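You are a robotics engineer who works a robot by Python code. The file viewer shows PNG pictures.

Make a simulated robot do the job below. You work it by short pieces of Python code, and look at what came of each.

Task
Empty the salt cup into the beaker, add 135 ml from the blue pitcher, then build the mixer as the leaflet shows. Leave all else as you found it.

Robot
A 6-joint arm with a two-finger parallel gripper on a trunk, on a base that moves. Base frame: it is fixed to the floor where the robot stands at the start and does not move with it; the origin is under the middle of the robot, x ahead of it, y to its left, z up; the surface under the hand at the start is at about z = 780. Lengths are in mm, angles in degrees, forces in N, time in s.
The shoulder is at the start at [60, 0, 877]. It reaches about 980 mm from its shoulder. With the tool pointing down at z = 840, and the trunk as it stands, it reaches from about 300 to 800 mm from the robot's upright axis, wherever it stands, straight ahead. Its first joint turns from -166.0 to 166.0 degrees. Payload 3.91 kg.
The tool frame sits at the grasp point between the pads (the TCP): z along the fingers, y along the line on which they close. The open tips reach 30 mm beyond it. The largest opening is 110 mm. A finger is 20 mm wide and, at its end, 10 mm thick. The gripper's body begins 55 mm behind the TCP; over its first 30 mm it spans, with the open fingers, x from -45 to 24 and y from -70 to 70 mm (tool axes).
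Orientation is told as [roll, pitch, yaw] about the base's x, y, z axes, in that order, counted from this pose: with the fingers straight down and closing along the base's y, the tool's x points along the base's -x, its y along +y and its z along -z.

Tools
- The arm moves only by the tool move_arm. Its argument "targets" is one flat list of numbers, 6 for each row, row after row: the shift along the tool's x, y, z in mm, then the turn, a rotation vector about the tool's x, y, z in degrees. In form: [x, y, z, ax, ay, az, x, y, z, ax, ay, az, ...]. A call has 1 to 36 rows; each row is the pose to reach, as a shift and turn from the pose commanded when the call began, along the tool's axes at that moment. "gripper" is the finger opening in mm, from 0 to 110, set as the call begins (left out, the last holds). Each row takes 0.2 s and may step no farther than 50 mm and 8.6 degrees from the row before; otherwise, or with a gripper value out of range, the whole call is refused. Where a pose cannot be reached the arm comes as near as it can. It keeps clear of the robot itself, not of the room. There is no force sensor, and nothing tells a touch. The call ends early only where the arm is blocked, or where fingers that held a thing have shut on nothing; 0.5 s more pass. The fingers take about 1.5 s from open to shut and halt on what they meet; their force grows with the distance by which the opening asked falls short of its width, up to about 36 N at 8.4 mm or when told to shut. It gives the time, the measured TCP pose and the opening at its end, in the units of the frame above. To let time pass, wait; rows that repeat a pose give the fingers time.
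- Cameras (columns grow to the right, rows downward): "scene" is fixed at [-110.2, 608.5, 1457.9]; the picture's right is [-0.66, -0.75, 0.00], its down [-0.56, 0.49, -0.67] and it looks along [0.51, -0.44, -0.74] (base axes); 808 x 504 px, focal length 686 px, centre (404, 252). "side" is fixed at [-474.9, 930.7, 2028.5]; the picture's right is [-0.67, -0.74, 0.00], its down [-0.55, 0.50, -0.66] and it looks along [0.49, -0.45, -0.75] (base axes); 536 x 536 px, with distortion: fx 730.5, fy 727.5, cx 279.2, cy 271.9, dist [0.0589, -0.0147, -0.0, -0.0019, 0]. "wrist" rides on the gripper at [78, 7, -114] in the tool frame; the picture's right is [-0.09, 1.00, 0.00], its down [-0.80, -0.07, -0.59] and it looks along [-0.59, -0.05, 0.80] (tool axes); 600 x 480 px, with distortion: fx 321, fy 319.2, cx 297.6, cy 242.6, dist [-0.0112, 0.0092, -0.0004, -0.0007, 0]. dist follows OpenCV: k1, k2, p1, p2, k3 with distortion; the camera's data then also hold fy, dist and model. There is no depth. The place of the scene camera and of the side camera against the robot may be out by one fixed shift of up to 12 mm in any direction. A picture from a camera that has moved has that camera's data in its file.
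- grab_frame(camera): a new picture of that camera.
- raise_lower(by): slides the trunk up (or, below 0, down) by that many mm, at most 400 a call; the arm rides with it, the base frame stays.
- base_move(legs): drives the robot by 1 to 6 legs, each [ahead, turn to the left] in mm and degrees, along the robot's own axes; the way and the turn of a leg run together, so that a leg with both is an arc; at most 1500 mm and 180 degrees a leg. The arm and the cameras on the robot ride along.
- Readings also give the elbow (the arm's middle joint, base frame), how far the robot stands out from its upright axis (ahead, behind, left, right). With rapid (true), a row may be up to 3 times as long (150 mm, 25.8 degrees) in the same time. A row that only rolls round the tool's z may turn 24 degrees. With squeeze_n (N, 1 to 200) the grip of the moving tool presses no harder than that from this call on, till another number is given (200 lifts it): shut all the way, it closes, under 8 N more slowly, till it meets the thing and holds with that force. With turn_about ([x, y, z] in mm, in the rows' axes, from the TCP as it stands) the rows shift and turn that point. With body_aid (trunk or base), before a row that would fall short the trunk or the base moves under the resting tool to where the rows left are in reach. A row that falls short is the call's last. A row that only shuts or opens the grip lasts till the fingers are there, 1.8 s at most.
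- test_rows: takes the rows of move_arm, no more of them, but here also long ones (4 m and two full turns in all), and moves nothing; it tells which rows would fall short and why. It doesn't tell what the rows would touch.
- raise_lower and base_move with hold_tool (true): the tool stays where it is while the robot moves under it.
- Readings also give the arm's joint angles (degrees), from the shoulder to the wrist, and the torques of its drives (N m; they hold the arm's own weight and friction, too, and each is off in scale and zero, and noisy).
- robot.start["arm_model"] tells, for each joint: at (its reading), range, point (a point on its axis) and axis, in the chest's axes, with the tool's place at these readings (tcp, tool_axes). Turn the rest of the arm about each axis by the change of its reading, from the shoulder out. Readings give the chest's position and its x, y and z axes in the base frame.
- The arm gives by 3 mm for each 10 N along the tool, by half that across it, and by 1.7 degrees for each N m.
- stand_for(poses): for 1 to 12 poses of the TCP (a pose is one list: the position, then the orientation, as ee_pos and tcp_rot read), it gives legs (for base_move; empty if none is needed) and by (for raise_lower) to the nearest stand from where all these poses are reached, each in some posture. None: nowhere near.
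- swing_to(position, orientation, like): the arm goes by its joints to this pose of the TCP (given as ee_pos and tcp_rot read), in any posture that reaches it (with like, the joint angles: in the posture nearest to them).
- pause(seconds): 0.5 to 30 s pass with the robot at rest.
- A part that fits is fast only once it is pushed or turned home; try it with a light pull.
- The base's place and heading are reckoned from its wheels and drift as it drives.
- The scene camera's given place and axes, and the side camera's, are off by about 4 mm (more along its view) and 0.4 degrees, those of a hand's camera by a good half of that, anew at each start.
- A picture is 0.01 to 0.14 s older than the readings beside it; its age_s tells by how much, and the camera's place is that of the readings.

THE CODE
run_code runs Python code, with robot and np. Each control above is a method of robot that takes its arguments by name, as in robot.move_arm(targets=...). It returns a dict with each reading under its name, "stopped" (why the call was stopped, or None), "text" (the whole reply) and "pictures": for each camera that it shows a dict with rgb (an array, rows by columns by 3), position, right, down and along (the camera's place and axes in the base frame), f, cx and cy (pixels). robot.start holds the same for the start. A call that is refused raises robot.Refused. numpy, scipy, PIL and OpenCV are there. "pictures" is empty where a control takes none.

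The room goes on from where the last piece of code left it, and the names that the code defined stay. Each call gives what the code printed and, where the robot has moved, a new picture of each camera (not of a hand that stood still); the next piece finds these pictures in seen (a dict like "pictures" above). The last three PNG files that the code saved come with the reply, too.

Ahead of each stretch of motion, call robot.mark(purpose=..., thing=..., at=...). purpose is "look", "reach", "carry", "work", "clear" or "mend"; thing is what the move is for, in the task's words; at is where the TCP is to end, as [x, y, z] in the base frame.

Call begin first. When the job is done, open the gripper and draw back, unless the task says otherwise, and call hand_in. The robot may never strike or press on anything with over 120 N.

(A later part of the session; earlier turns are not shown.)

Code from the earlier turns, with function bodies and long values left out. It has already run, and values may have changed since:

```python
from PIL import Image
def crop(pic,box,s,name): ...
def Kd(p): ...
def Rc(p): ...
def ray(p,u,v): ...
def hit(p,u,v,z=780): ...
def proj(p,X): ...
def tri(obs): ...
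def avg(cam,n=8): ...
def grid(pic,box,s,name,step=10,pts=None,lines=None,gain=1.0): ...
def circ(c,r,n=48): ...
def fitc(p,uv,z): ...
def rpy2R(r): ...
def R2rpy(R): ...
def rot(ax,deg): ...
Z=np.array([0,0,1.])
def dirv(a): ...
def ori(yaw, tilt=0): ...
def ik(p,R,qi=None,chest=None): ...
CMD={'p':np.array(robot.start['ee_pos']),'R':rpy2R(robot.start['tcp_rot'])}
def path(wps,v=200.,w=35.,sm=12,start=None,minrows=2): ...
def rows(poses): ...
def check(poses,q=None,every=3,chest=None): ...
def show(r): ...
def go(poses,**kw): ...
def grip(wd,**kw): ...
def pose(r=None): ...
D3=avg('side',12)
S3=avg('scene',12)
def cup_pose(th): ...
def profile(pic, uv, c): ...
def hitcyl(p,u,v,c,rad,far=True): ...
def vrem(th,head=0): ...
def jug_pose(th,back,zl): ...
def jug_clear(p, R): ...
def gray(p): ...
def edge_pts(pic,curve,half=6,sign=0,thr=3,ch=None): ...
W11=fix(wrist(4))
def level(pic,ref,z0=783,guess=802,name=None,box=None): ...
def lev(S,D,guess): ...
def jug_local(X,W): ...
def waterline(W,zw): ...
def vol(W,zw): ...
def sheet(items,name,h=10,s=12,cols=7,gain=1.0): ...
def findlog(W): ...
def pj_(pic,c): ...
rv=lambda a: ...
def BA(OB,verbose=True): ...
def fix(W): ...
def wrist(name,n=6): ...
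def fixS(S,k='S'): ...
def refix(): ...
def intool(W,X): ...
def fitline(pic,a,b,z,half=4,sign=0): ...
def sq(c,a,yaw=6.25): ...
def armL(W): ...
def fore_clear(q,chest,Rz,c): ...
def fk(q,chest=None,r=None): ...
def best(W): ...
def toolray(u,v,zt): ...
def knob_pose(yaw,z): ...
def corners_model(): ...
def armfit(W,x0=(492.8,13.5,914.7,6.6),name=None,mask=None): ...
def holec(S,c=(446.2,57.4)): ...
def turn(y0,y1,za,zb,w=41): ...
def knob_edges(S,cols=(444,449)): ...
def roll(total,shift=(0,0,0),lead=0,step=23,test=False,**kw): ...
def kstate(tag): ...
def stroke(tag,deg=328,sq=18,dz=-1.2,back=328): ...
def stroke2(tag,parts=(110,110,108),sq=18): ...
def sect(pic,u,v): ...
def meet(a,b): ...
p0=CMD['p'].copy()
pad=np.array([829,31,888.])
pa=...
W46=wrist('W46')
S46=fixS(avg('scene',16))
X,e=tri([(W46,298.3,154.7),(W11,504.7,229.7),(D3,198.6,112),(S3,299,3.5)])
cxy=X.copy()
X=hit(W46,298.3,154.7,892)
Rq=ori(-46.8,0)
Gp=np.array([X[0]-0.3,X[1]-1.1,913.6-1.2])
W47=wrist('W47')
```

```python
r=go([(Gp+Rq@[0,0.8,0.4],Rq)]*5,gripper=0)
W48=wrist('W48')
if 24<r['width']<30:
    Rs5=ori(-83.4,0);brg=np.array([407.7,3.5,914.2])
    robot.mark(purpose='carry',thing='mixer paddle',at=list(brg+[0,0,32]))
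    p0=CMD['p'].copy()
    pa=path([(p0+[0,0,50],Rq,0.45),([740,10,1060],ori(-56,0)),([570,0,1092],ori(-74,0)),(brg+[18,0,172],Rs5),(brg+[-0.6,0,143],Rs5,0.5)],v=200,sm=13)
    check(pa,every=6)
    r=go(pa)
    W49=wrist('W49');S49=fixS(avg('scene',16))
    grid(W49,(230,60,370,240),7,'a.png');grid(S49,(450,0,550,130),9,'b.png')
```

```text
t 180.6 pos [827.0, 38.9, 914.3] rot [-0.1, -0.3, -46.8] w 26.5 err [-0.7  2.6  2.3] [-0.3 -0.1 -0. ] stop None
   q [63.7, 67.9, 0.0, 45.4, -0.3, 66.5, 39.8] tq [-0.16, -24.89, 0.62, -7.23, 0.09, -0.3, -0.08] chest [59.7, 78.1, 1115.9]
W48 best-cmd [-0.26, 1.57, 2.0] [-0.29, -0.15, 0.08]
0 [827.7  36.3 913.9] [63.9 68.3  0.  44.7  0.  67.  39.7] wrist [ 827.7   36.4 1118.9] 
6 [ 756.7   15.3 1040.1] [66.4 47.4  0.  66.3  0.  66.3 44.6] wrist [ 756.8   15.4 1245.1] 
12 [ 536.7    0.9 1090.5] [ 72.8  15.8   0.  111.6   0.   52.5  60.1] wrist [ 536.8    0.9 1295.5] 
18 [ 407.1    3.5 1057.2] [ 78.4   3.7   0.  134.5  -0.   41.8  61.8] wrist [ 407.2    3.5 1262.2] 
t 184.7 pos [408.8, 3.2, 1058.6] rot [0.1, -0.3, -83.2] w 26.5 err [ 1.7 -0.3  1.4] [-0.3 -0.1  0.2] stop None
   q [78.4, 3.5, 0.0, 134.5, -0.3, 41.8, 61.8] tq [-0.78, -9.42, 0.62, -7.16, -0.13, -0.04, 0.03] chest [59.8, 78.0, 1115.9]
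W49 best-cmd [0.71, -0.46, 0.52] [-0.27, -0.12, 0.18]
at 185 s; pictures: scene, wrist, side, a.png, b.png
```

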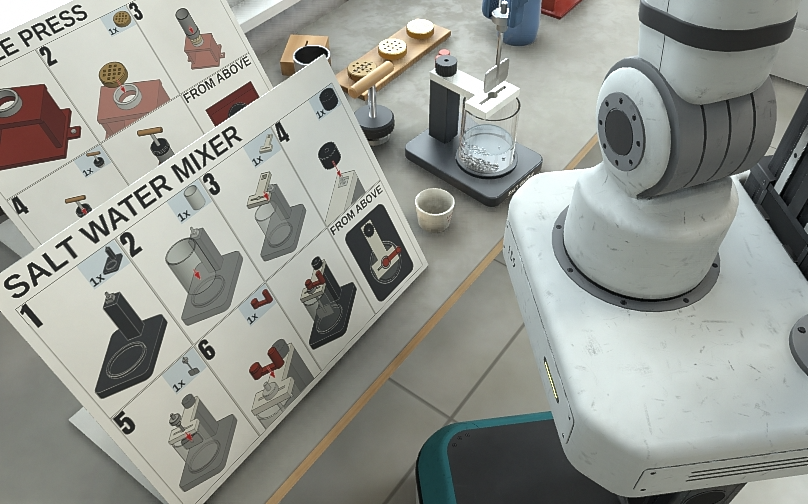

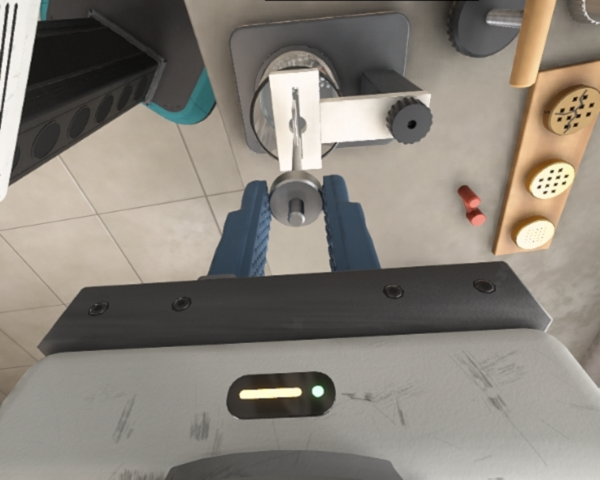

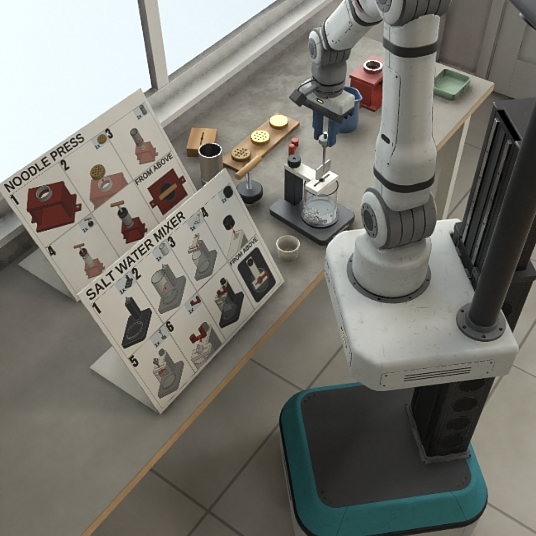

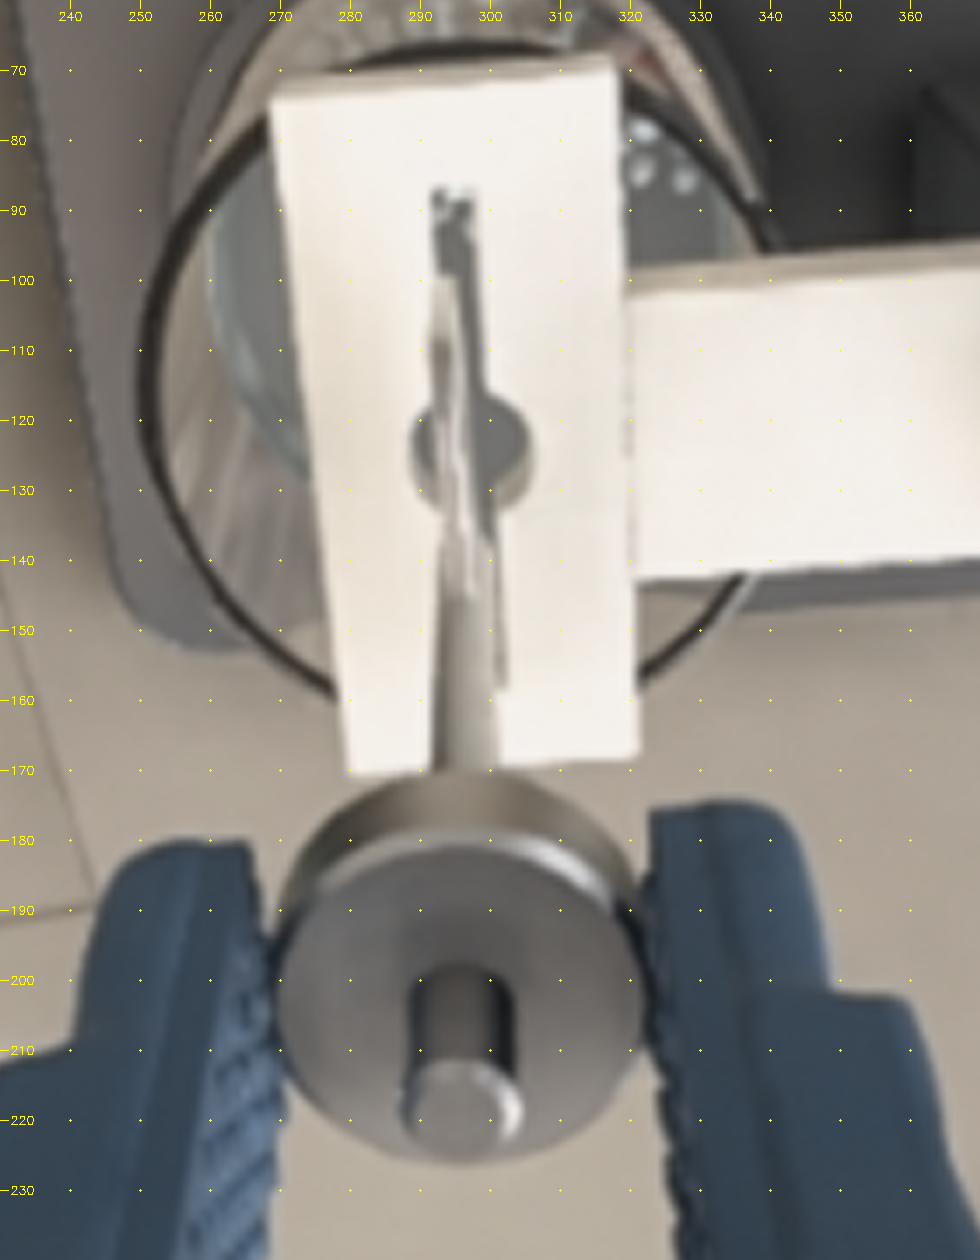

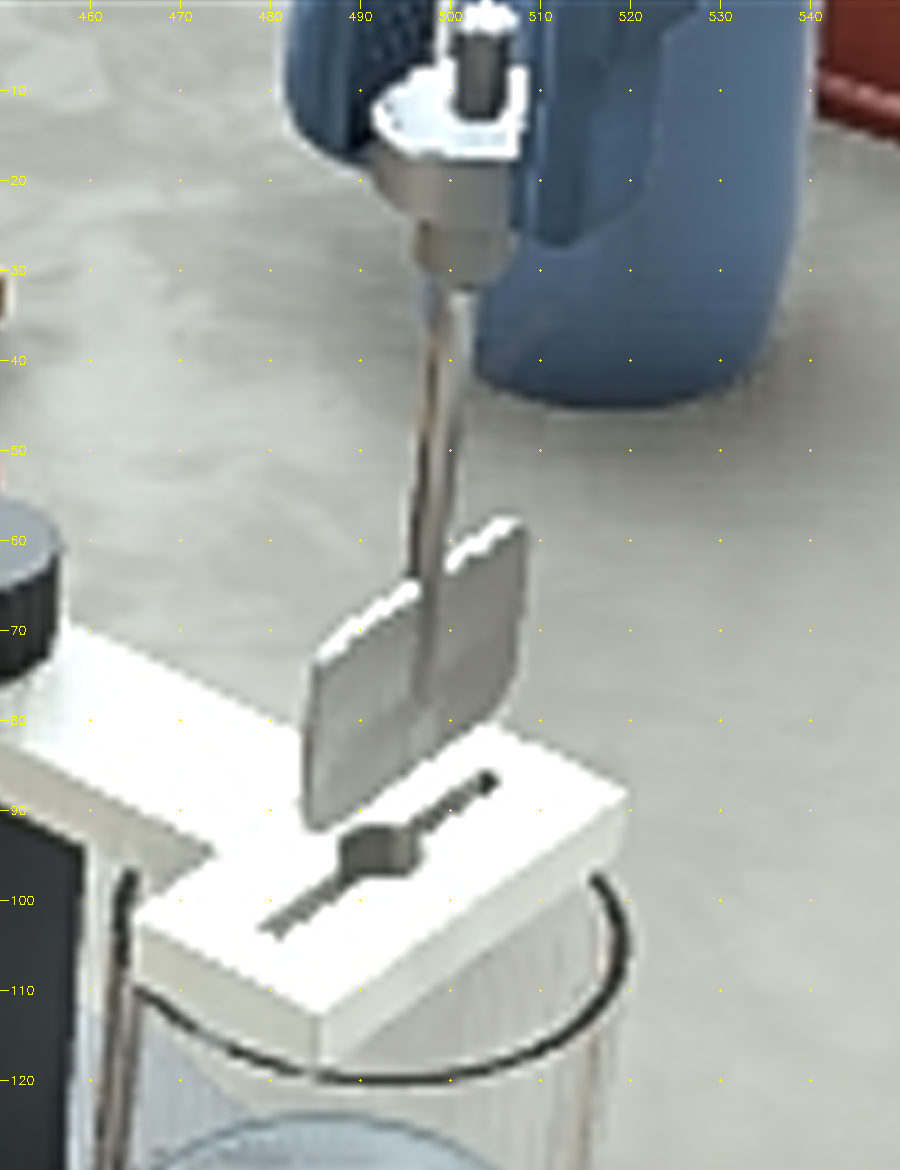

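```python
p,R=W49['best'];B=hit(W49,297.2,124.7,914.2);e1=hit(W49,294.7,86.7,914.2);e2=hit(W49,299.7,158.7,914.2)
x,rel=armfit(W49,(492.3,13.2,914.2,6.8),mask=lambda u,v:(288<u<304 and v>95) or u>380)
print('bearing',B,e1,e2,np.degrees(np.arctan2(*(e2-e1)[1::-1])))
bl=[toolray(293,99.3,128),toolray(292.9,109,99),toolray(295.2,145,96),toolray(296,219.3,9),toolray(295.8,203.3,22)]
with np.printoptions(precision=2):
    for b in bl: print(b,p+R@b,'rel',rot(Z,-6.6)@(p+R@b-B))
Bs=hit(S49,492.3,94.5,914.2);print(Bs)
def onplane(pic,u,v,P0,n): o,d=ray(pic,u,v);return o+d*((P0-o)@n)/(d@n)
for off in(-1,0,1): print(off,[rot(Z,-6.6)@(onplane(S49,u,v,Bs+off*dirv(6.6),dirv(6.6))-Bs) for u,v in[(484.3,85),(507.8,65),(496,86),(497.8,64.5),(500.3,33),(503.3,12)]])
```

```text
arm [492.73  13.86 914.84   6.69] hole in tool [  1.42  85.38 143.01] med 0.15 100
bearing [408.5   4.9 914.2] [405.8  32.6 914.2] [411.6 -23.4 914.2] -84.0805968093146
[ 25.04  -0.32 128.  ] [404.81  27.26 929.6 ] rel [-1.13 22.65 15.4 ]
[25.57  0.04 99.  ] [405.04  27.96 958.6 ] rel [-0.83 23.32 44.4 ]
[ 3.04 -0.48 96.  ] [407.18   5.55 961.71] rel [-1.28  0.81 47.51]
[-1.19  0.15  9.  ] [ 408.12    1.83 1048.73] rel [ -0.77  -3.   134.53]
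[-0.06  0.08 22.  ] [ 407.94    2.89 1035.72] rel [ -0.82  -1.92 121.52]
[410.9   2.  914.2]
-1 [array([-1. , 22.9, 27.2]), array([ -1. , -27.8,  33.3]), array([-1. , -5.1, 11.5]), array([-1. , -3.4, 45.7]), array([-1. , -0.8, 92.5]), array([ -1. ,  -2.1, 120.5])]
0 [array([ 0. , 21.4, 26. ]), array([  0. , -29.4,  32.2]), array([ 0. , -6.6, 10.3]), array([-0. , -5. , 44.5]), array([ 0. , -2.3, 91.5]), array([  0. ,  -3.6, 119.5])]
1 [array([ 1. , 20. , 24.8]), array([  1., -31.,  31.]), array([ 1. , -8.2,  9.1]), array([ 1. , -6.5, 43.4]), array([ 1. , -3.8, 90.4]), array([  1. ,  -5.2, 118.5])]
at 185 s; pictures: none, as the robot has not moved
```

```python
Rs5=ori(-83.7,0);p1=CMD['p']+rot(Z,6.6)@[1.0,2.2,0]
r=go(path([(p1+[0,0,-10.5],Rs5)],v=30,sm=6))
W50=wrist('W50');S50=fixS(avg('scene',16))
x,rel=armfit(W50,(492.3,13.2,914.2,6.8),mask=lambda u,v:(288<u<304 and v>95) or u>380)
Image.fromarray(np.hstack([grid(W50,(265,75,330,175),9,None),grid(S50,(460,30,530,130),9,None)])).save('a.png')
```

```text
t 185.6 pos [409.8, 4.8, 1047.4] rot [0.1, -0.4, -83.6] w 26.5 err [ 2.  -1.   0.7] [-0.4 -0.1  0.1] stop None
   q [77.9, 4.8, 0.0, 135.2, -0.3, 39.9, 62.8] tq [-0.55, -9.42, 0.42, -7.04, -0.03, -0.07, 0.02] chest [59.9, 78.0, 1115.9]
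W50 best-cmd [1.18, -0.98, 0.17] [-0.3, -0.08, 0.04]
arm [492.26  13.65 915.28   6.89] hole in tool [  0.28  83.6  131.66] med 0.13 90
at 186 s; pictures: scene, wrist, side, a.png
```

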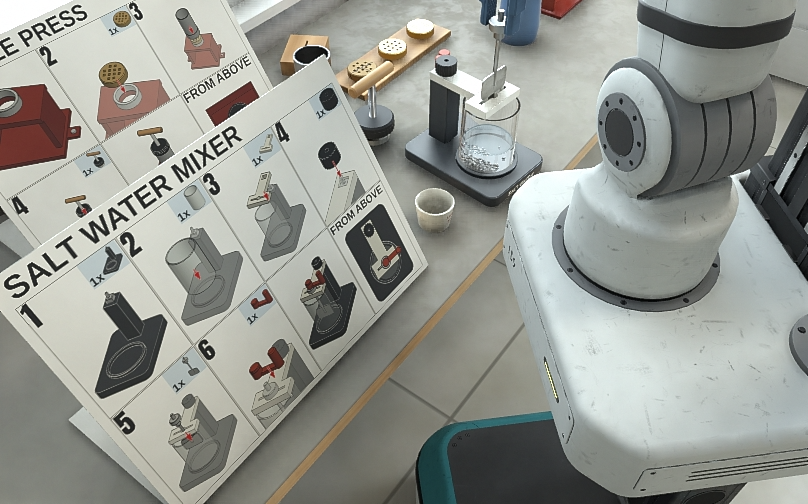

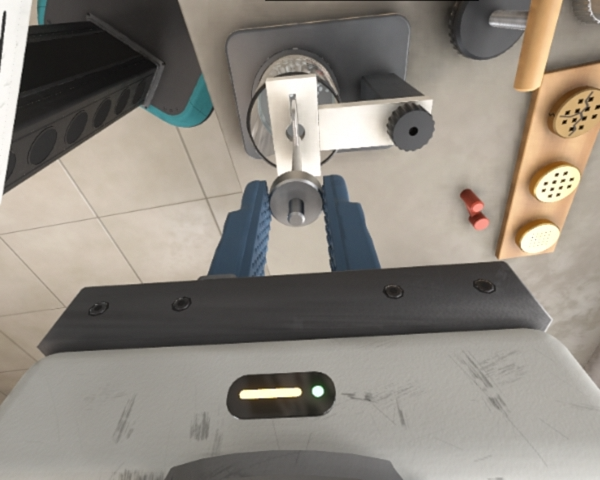

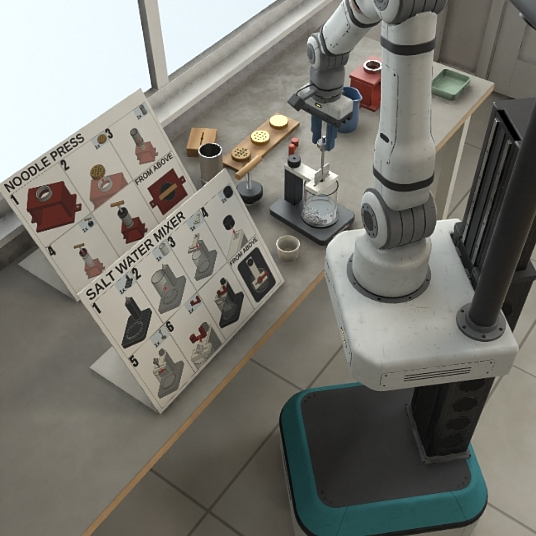

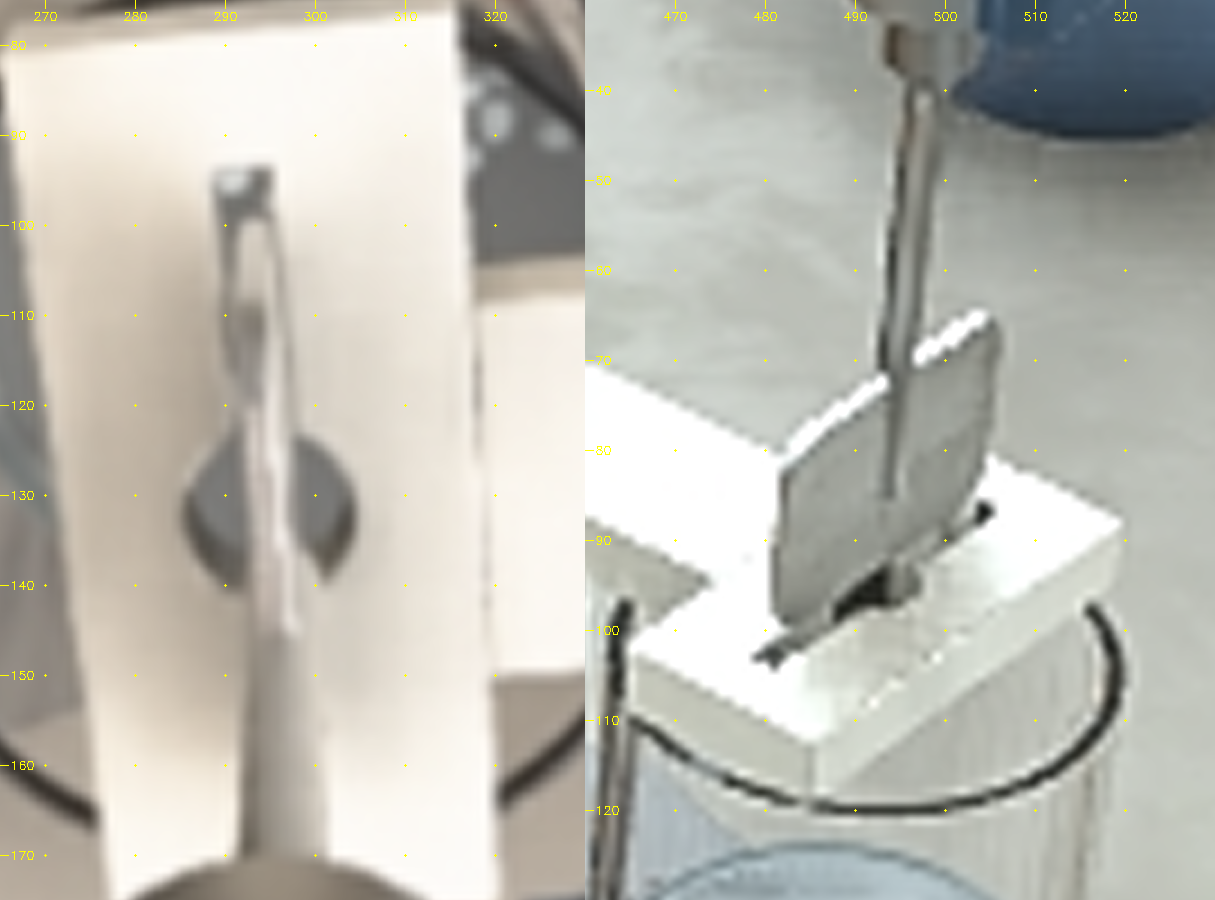

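```python
p1=CMD['p']+rot(Z,6.6)@[-0.55,0.4,0]
r=go(path([(p1+[0,0,-1.5],Rs5,0.15),(p1+[0,0,-10],Rs5,0.35),(p1+[0,0,-85],Rs5)],v=55,sm=7))
W51=wrist('W51');S51=fixS(avg('scene',16))
pm=lambda u,v:(225<u<370 and v>165) or (285<u<305 and v>95) or u>400
x,rel=armfit(W51,(492.3,13.6,914.5,6.8),mask=pm);p,R=W51['best'];print('bearing in tool',R.T@(x[:3]+rot(Z,x[3])@[-84.6,0.65,0]-p))
Image.fromarray(np.hstack([grid(W51,(235,90,355,240),6,None),grid(S51,(450,60,530,160),9,None)])).save('a.png')
```

```text
t 187.8 pos [408.8, 6.3, 1017.0] rot [0.6, -0.6, -83.7] w 26.5 err [ 1.6  0.2 55.3] [-0.5 -0.7  0. ] stop stopped in row 9: the arm was blocked; the commanded pose is now the measured one
   q [77.7, 8.4, 0.0, 136.9, -0.6, 33.9, 63.2] tq [-0.13, -9.63, 0.15, -5.75, 0.07, -0.1, 0.0] chest [59.3, 78.3, 1115.2]
time_s: 187.8
ee_pos: [408.8, 6.3, 1017.0]
tcp_rot: [0.6, -0.6, -83.7]
width: 26.5
joint angles: [77.7, 8.4, 0.0, 136.9, -0.6, 33.9, 63.2]
joint torques: [-0.13, -9.63, 0.15, -5.75, 0.07, -0.1, 0.0]
elbow: [183.6, 95.2, 1503.5]
joints allow a turn about the tool's z of: [110.0, -230.0]
trunk travel left (down, up): [-542.0, 68.0]
robot x, y, heading: [57.3, 82.3, 56.8]
stands out: [260.0, 260.0, 263.0, 390.0]
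chest position: [59.3, 78.3, 1115.2]
chest axes: [[0.5485, 0.8362, -0.0001], [-0.8362, 0.5485, 0.0], [0.0, 0.0001, 1.0]]
stopped in row 9: the arm was blocked; the commanded pose is now the measured one
W51 best-cmd [0.93, -0.59, 0.13] [-0.04, 0.02, 0.02]
arm [491.53  13.84 914.05   6.76] hole in tool [  0.22  81.15 103.91] med 0.12 76
bearing in tool [  0.2  -3.4 103.1]
at 188 s; pictures: scene, wrist, side, a.png
```

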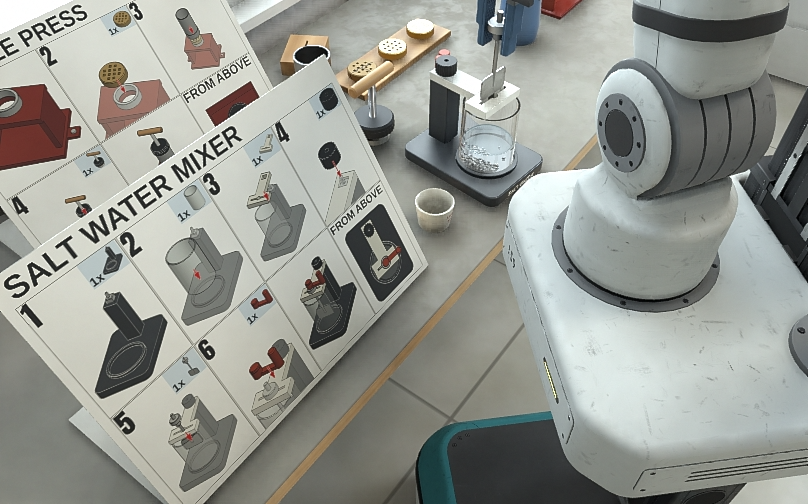

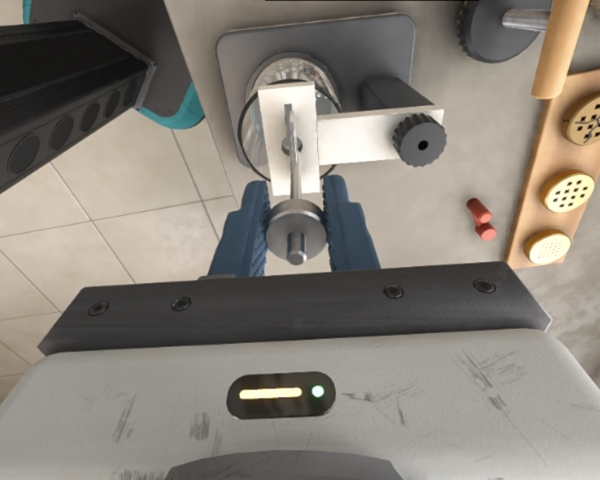

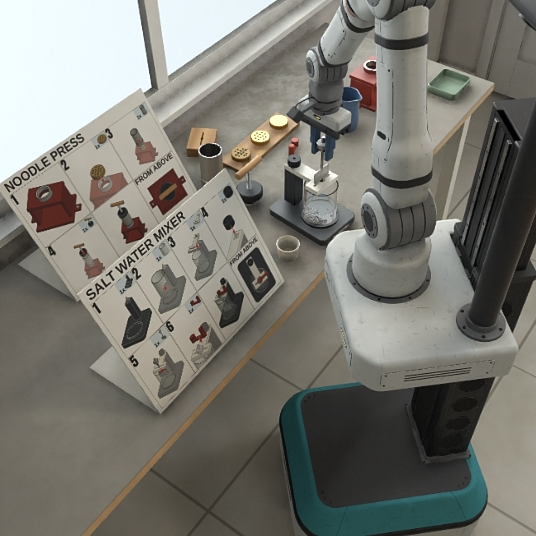

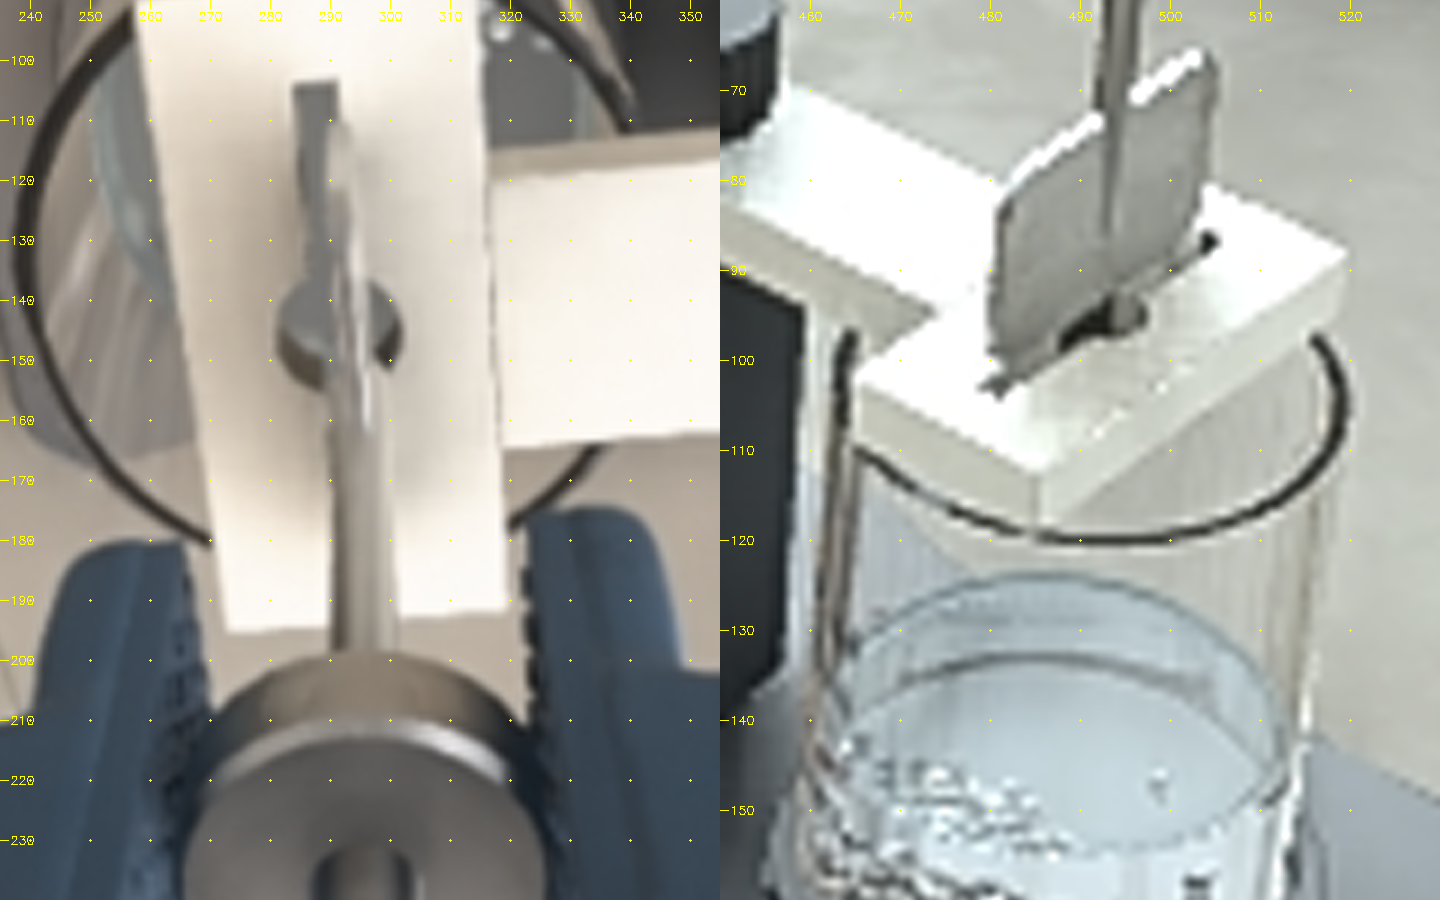

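```python
CMD['p'],CMD['R']=W51['best'][0].copy(),W51['best'][1]
pz=CMD['p'].copy();print(pz,toolray(296,236,-6))
rest=pz+dirv(6.6)*9.5
robot.mark(purpose='mend',thing='mixer paddle',at=list(rest+[0,0,27]))
r=go(path([(pz+[0,0,3],Rs5),(rest+[0,0,3],Rs5),(rest+[0,0,-0.7],Rs5,0.6)],v=20,sm=5))
W52=wrist('W52');S52=fixS(avg('scene',16))
Image.fromarray(np.hstack([grid(W52,(235,80,355,280),4.5,None),grid(S52,(450,0,550,125),7.2,None)])).save('a.png')
```

```text
[ 409.7    5.7 1017.1] [-0.1  0.3 -6. ]
t 189.5 pos [418.9, 7.7, 1018.1] rot [0.2, -0.3, -83.7] w 26.5 err [-0.3  0.9  1.7] [-0.3 -0.2  0. ] stop None
   q [77.1, 9.6, 0.0, 135.4, -0.2, 34.8, 63.5] tq [-0.69, -10.16, 0.06, -6.54, -0.16, -0.05, 0.0] chest [59.6, 78.5, 1116.6]
W52 best-cmd [-0.2, -0.06, 1.06] [-0.23, -0.19, 0.0]
at 189 s; pictures: scene, wrist, side, a.png
```

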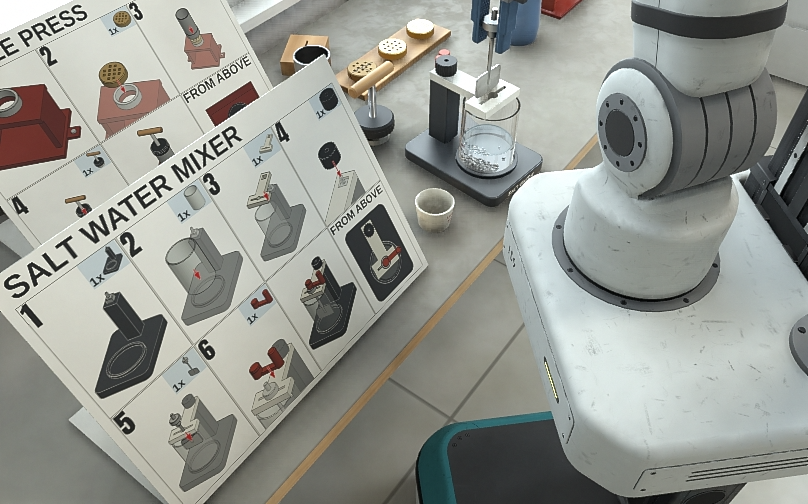

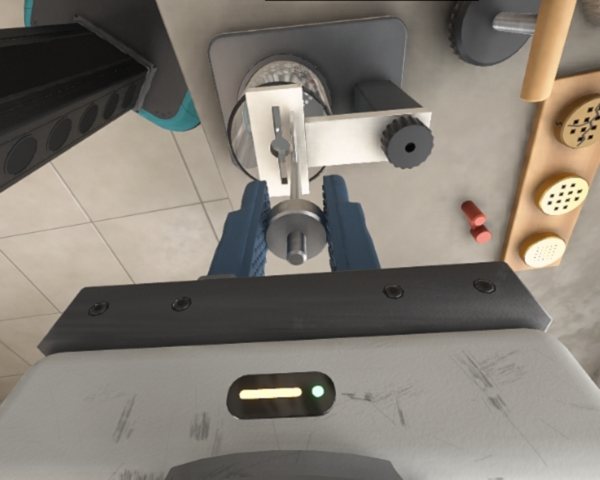

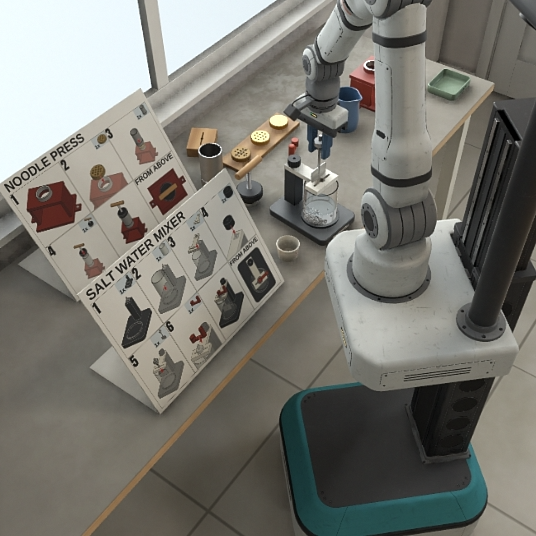

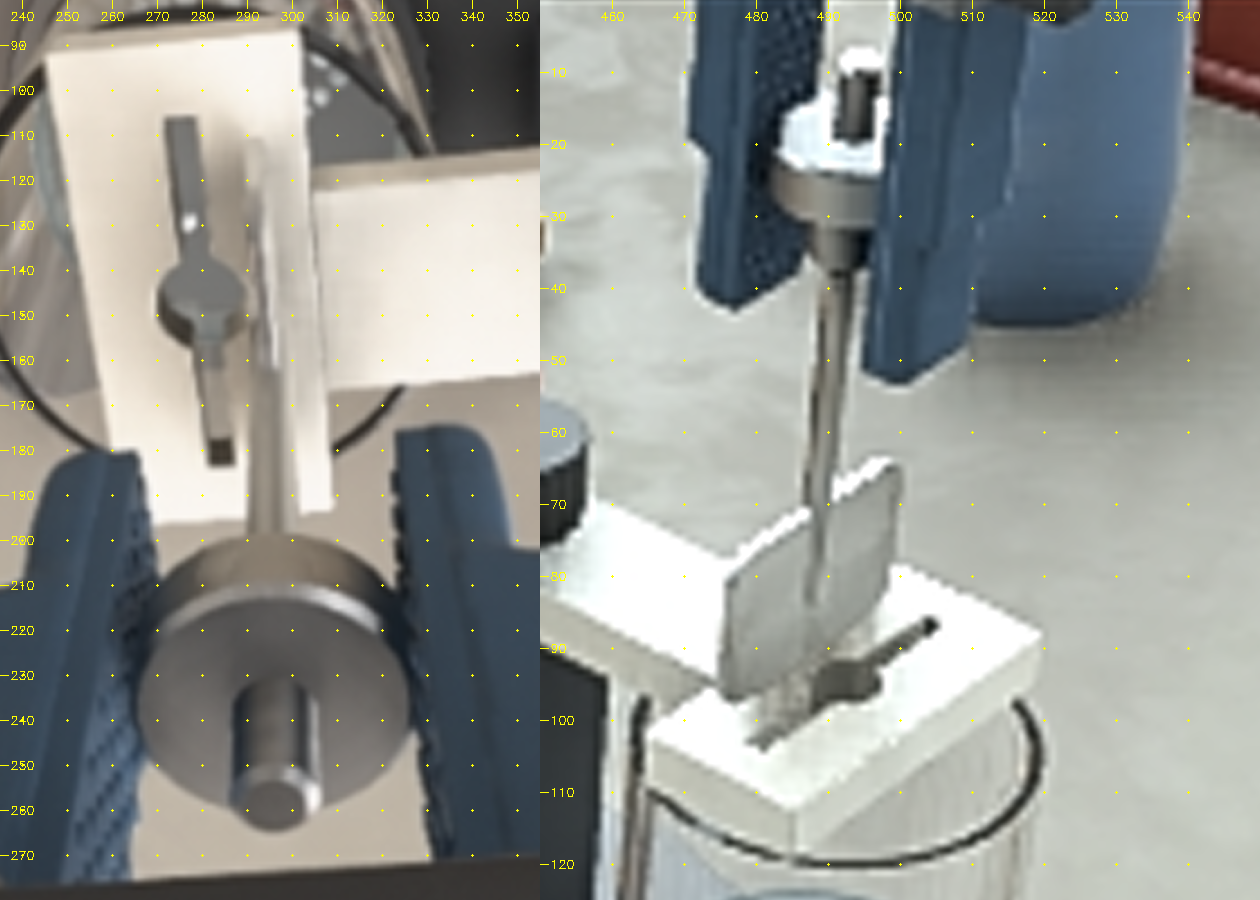

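```python
r=grip(30)
W53=wrist('W53');S53=fixS(avg('scene',8))
Image.fromarray(np.hstack([grid(W53,(235,80,355,280),4.5,None),grid(S53,(450,0,550,125),7.2,None)])).save('a.png')
```

```text
t 190.0 pos [419.1, 7.7, 1018.1] rot [0.1, -0.3, -83.7] w 29.6 err [-0.1  0.9  1.7] [-0.3 -0.1  0. ] stop None
   q [77.1, 9.6, 0.0, 135.3, -0.3, 34.8, 63.5] tq [0.19, -10.31, 0.29, -6.03, 0.0, -0.04, -0.02] chest [59.6, 78.6, 1116.7]
W53 best-cmd [0.11, -0.2, 1.24] [-0.28, -0.18, 0.04]
at 190 s; pictures: scene, wrist, side, a.png
```

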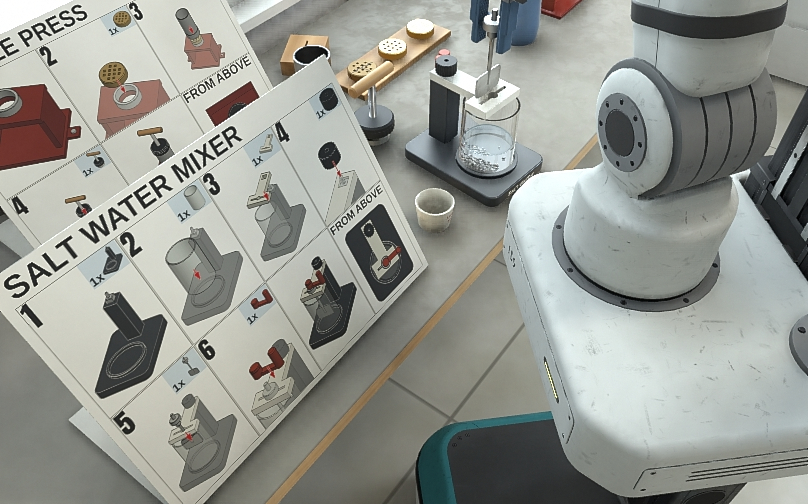

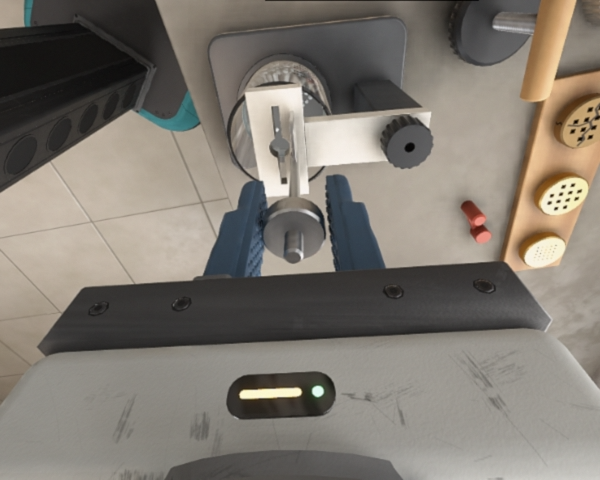

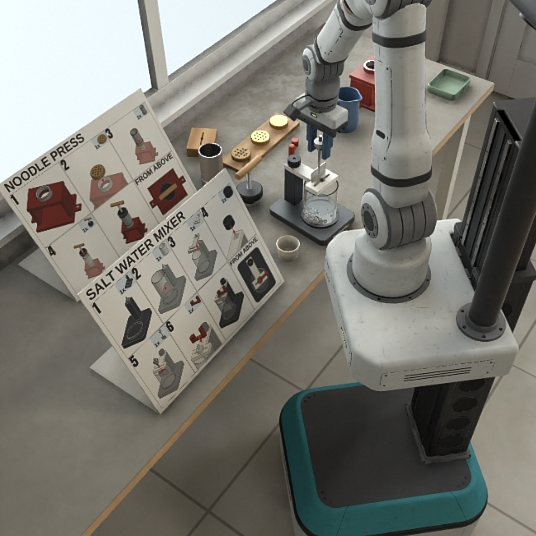

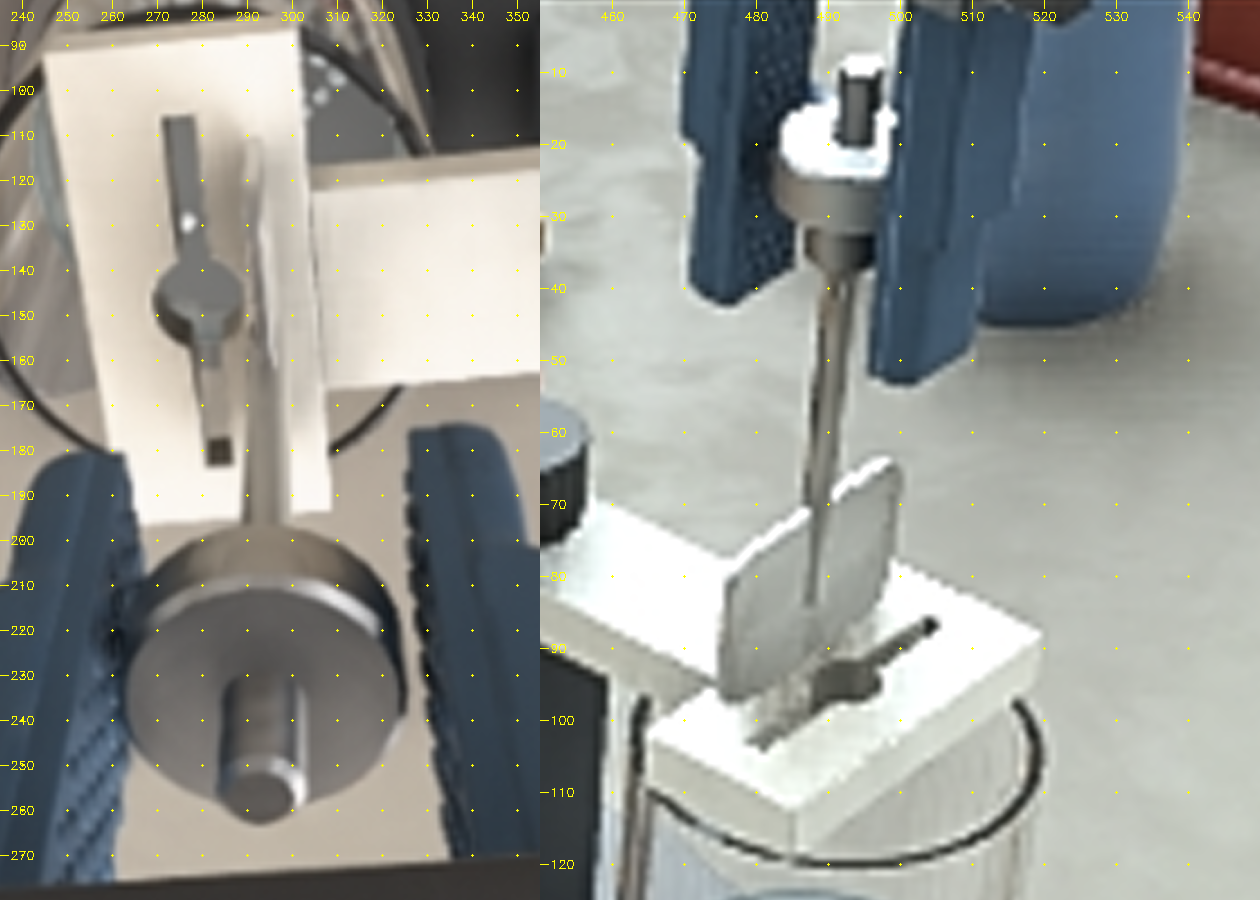

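```python
p1=CMD['p']+[0,0,26.2]
r=go(path([(p1,Rs5)],v=40,sm=7))
r=grip(0)
if 25<r['width']<28:
    robot.mark(purpose='carry',thing='mixer paddle',at=[408,5,946])
    p2=p1-dirv(6.6)*10.6
    r=go(path([(p1+[0,0,4],Rs5),(p2+[0,0,4],Rs5),(p2+[0,0,2],Rs5,0.5)],v=20,sm=5))
W54=wrist('W54',10);S54=fixS(avg('scene',12))
Image.fromarray(np.hstack([grid(W54,(265,75,330,235),6.5,None),grid(S54,(460,0,530,130),8,None)])).save('a.png')
```

```text
t 191.3 pos [418.8, 8.0, 1043.8] rot [0.2, -0.3, -83.7] w 29.6 err [-0.4  1.2  1.2] [-0.3 -0.2  0. ] stop None
   q [77.0, 6.4, 0.0, 133.9, -0.2, 39.4, 63.7] tq [0.04, -10.29, 0.15, -6.49, -0.04, 0.04, -0.02] chest [59.6, 78.5, 1116.6]
t 192.1 pos [418.9, 8.0, 1044.0] rot [0.2, -0.3, -83.7] w 26.8 err [-0.3  1.2  1.4] [-0.3 -0.2  0. ] stop None
   q [77.0, 6.4, 0.0, 133.9, -0.2, 39.5, 63.6] tq [-0.05, -9.87, 0.23, -6.18, -0.04, -0.06, -0.02] chest [59.6, 78.6, 1116.6]
t 193.8 pos [409.9, 5.6, 1046.6] rot [0.2, -0.3, -83.7] w 26.8 err [1.3 0.  2. ] [-0.3 -0.2  0. ] stop None
   q [77.9, 5.0, 0.0, 135.3, -0.2, 39.4, 62.7] tq [0.14, -9.2, 0.29, -6.79, 0.05, 0.07, -0.01] chest [59.6, 78.6, 1116.6]
W54 best-cmd [0.69, -0.66, 1.08] [-0.25, -0.23, 0.0]
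at 194 s; pictures: scene, wrist, side, a.png
```

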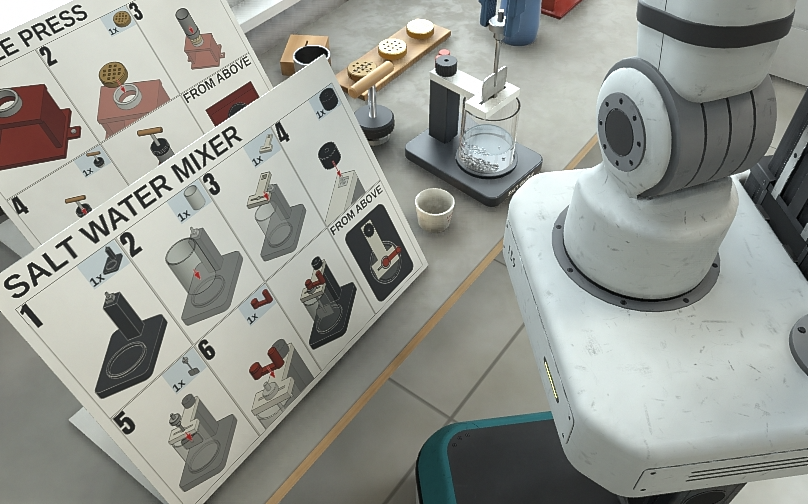

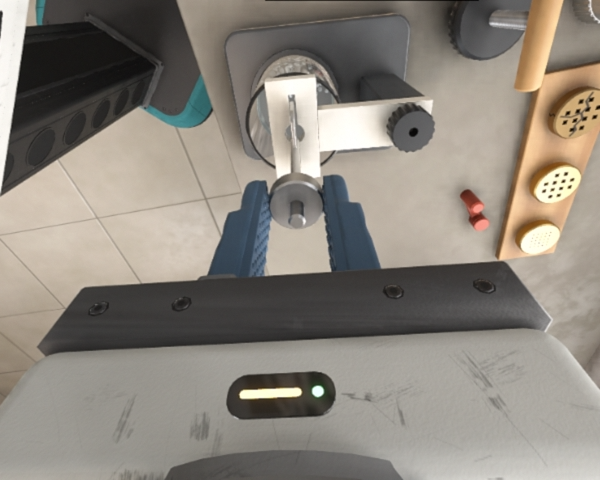

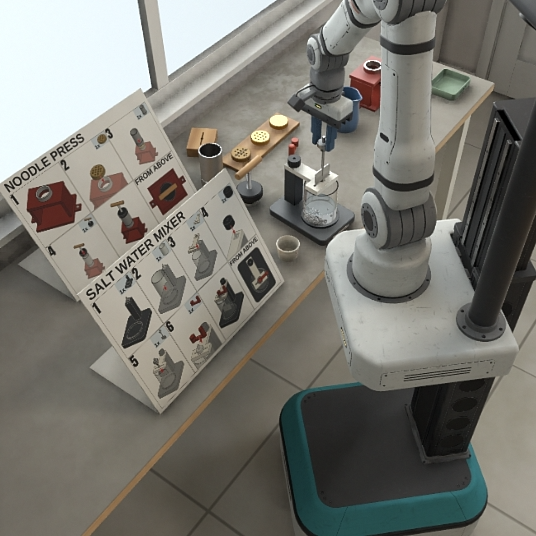

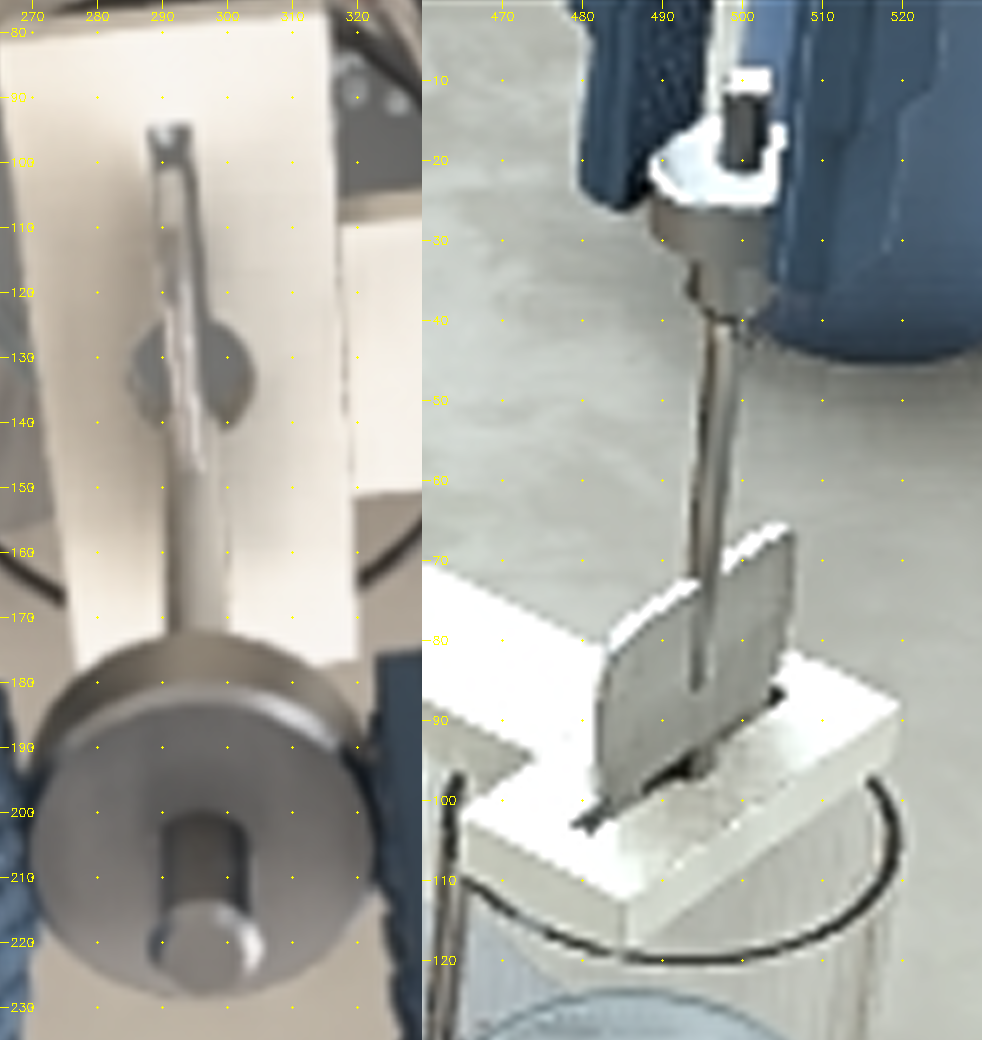

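```python
p1=CMD['p']+rot(Z,6.6)@[0.15,0.6,0]
r=go(path([(p1+[0,0,-8],Rs5)],v=16,sm=6))
W55=wrist('W55',10);S55=fixS(avg('scene',12))
Image.fromarray(np.hstack([grid(W55,(265,75,330,235),6.5,None),grid(S55,(460,0,530,130),8,None)])).save('a.png')
```

```text
t 195.0 pos [409.3, 6.7, 1037.3] rot [0.2, -0.3, -83.7] w 26.8 err [0.6 0.5 0.7] [-0.3 -0.2  0. ] stop None
   q [77.8, 6.1, 0.0, 135.8, -0.2, 37.9, 62.9] tq [-0.12, -9.61, 0.36, -6.96, -0.12, -0.06, -0.01] chest [59.5, 78.6, 1116.6]
W55 best-cmd [0.8, -0.0, 0.37] [-0.23, -0.19, -0.05]
at 195 s; pictures: scene, wrist, side, a.png
```

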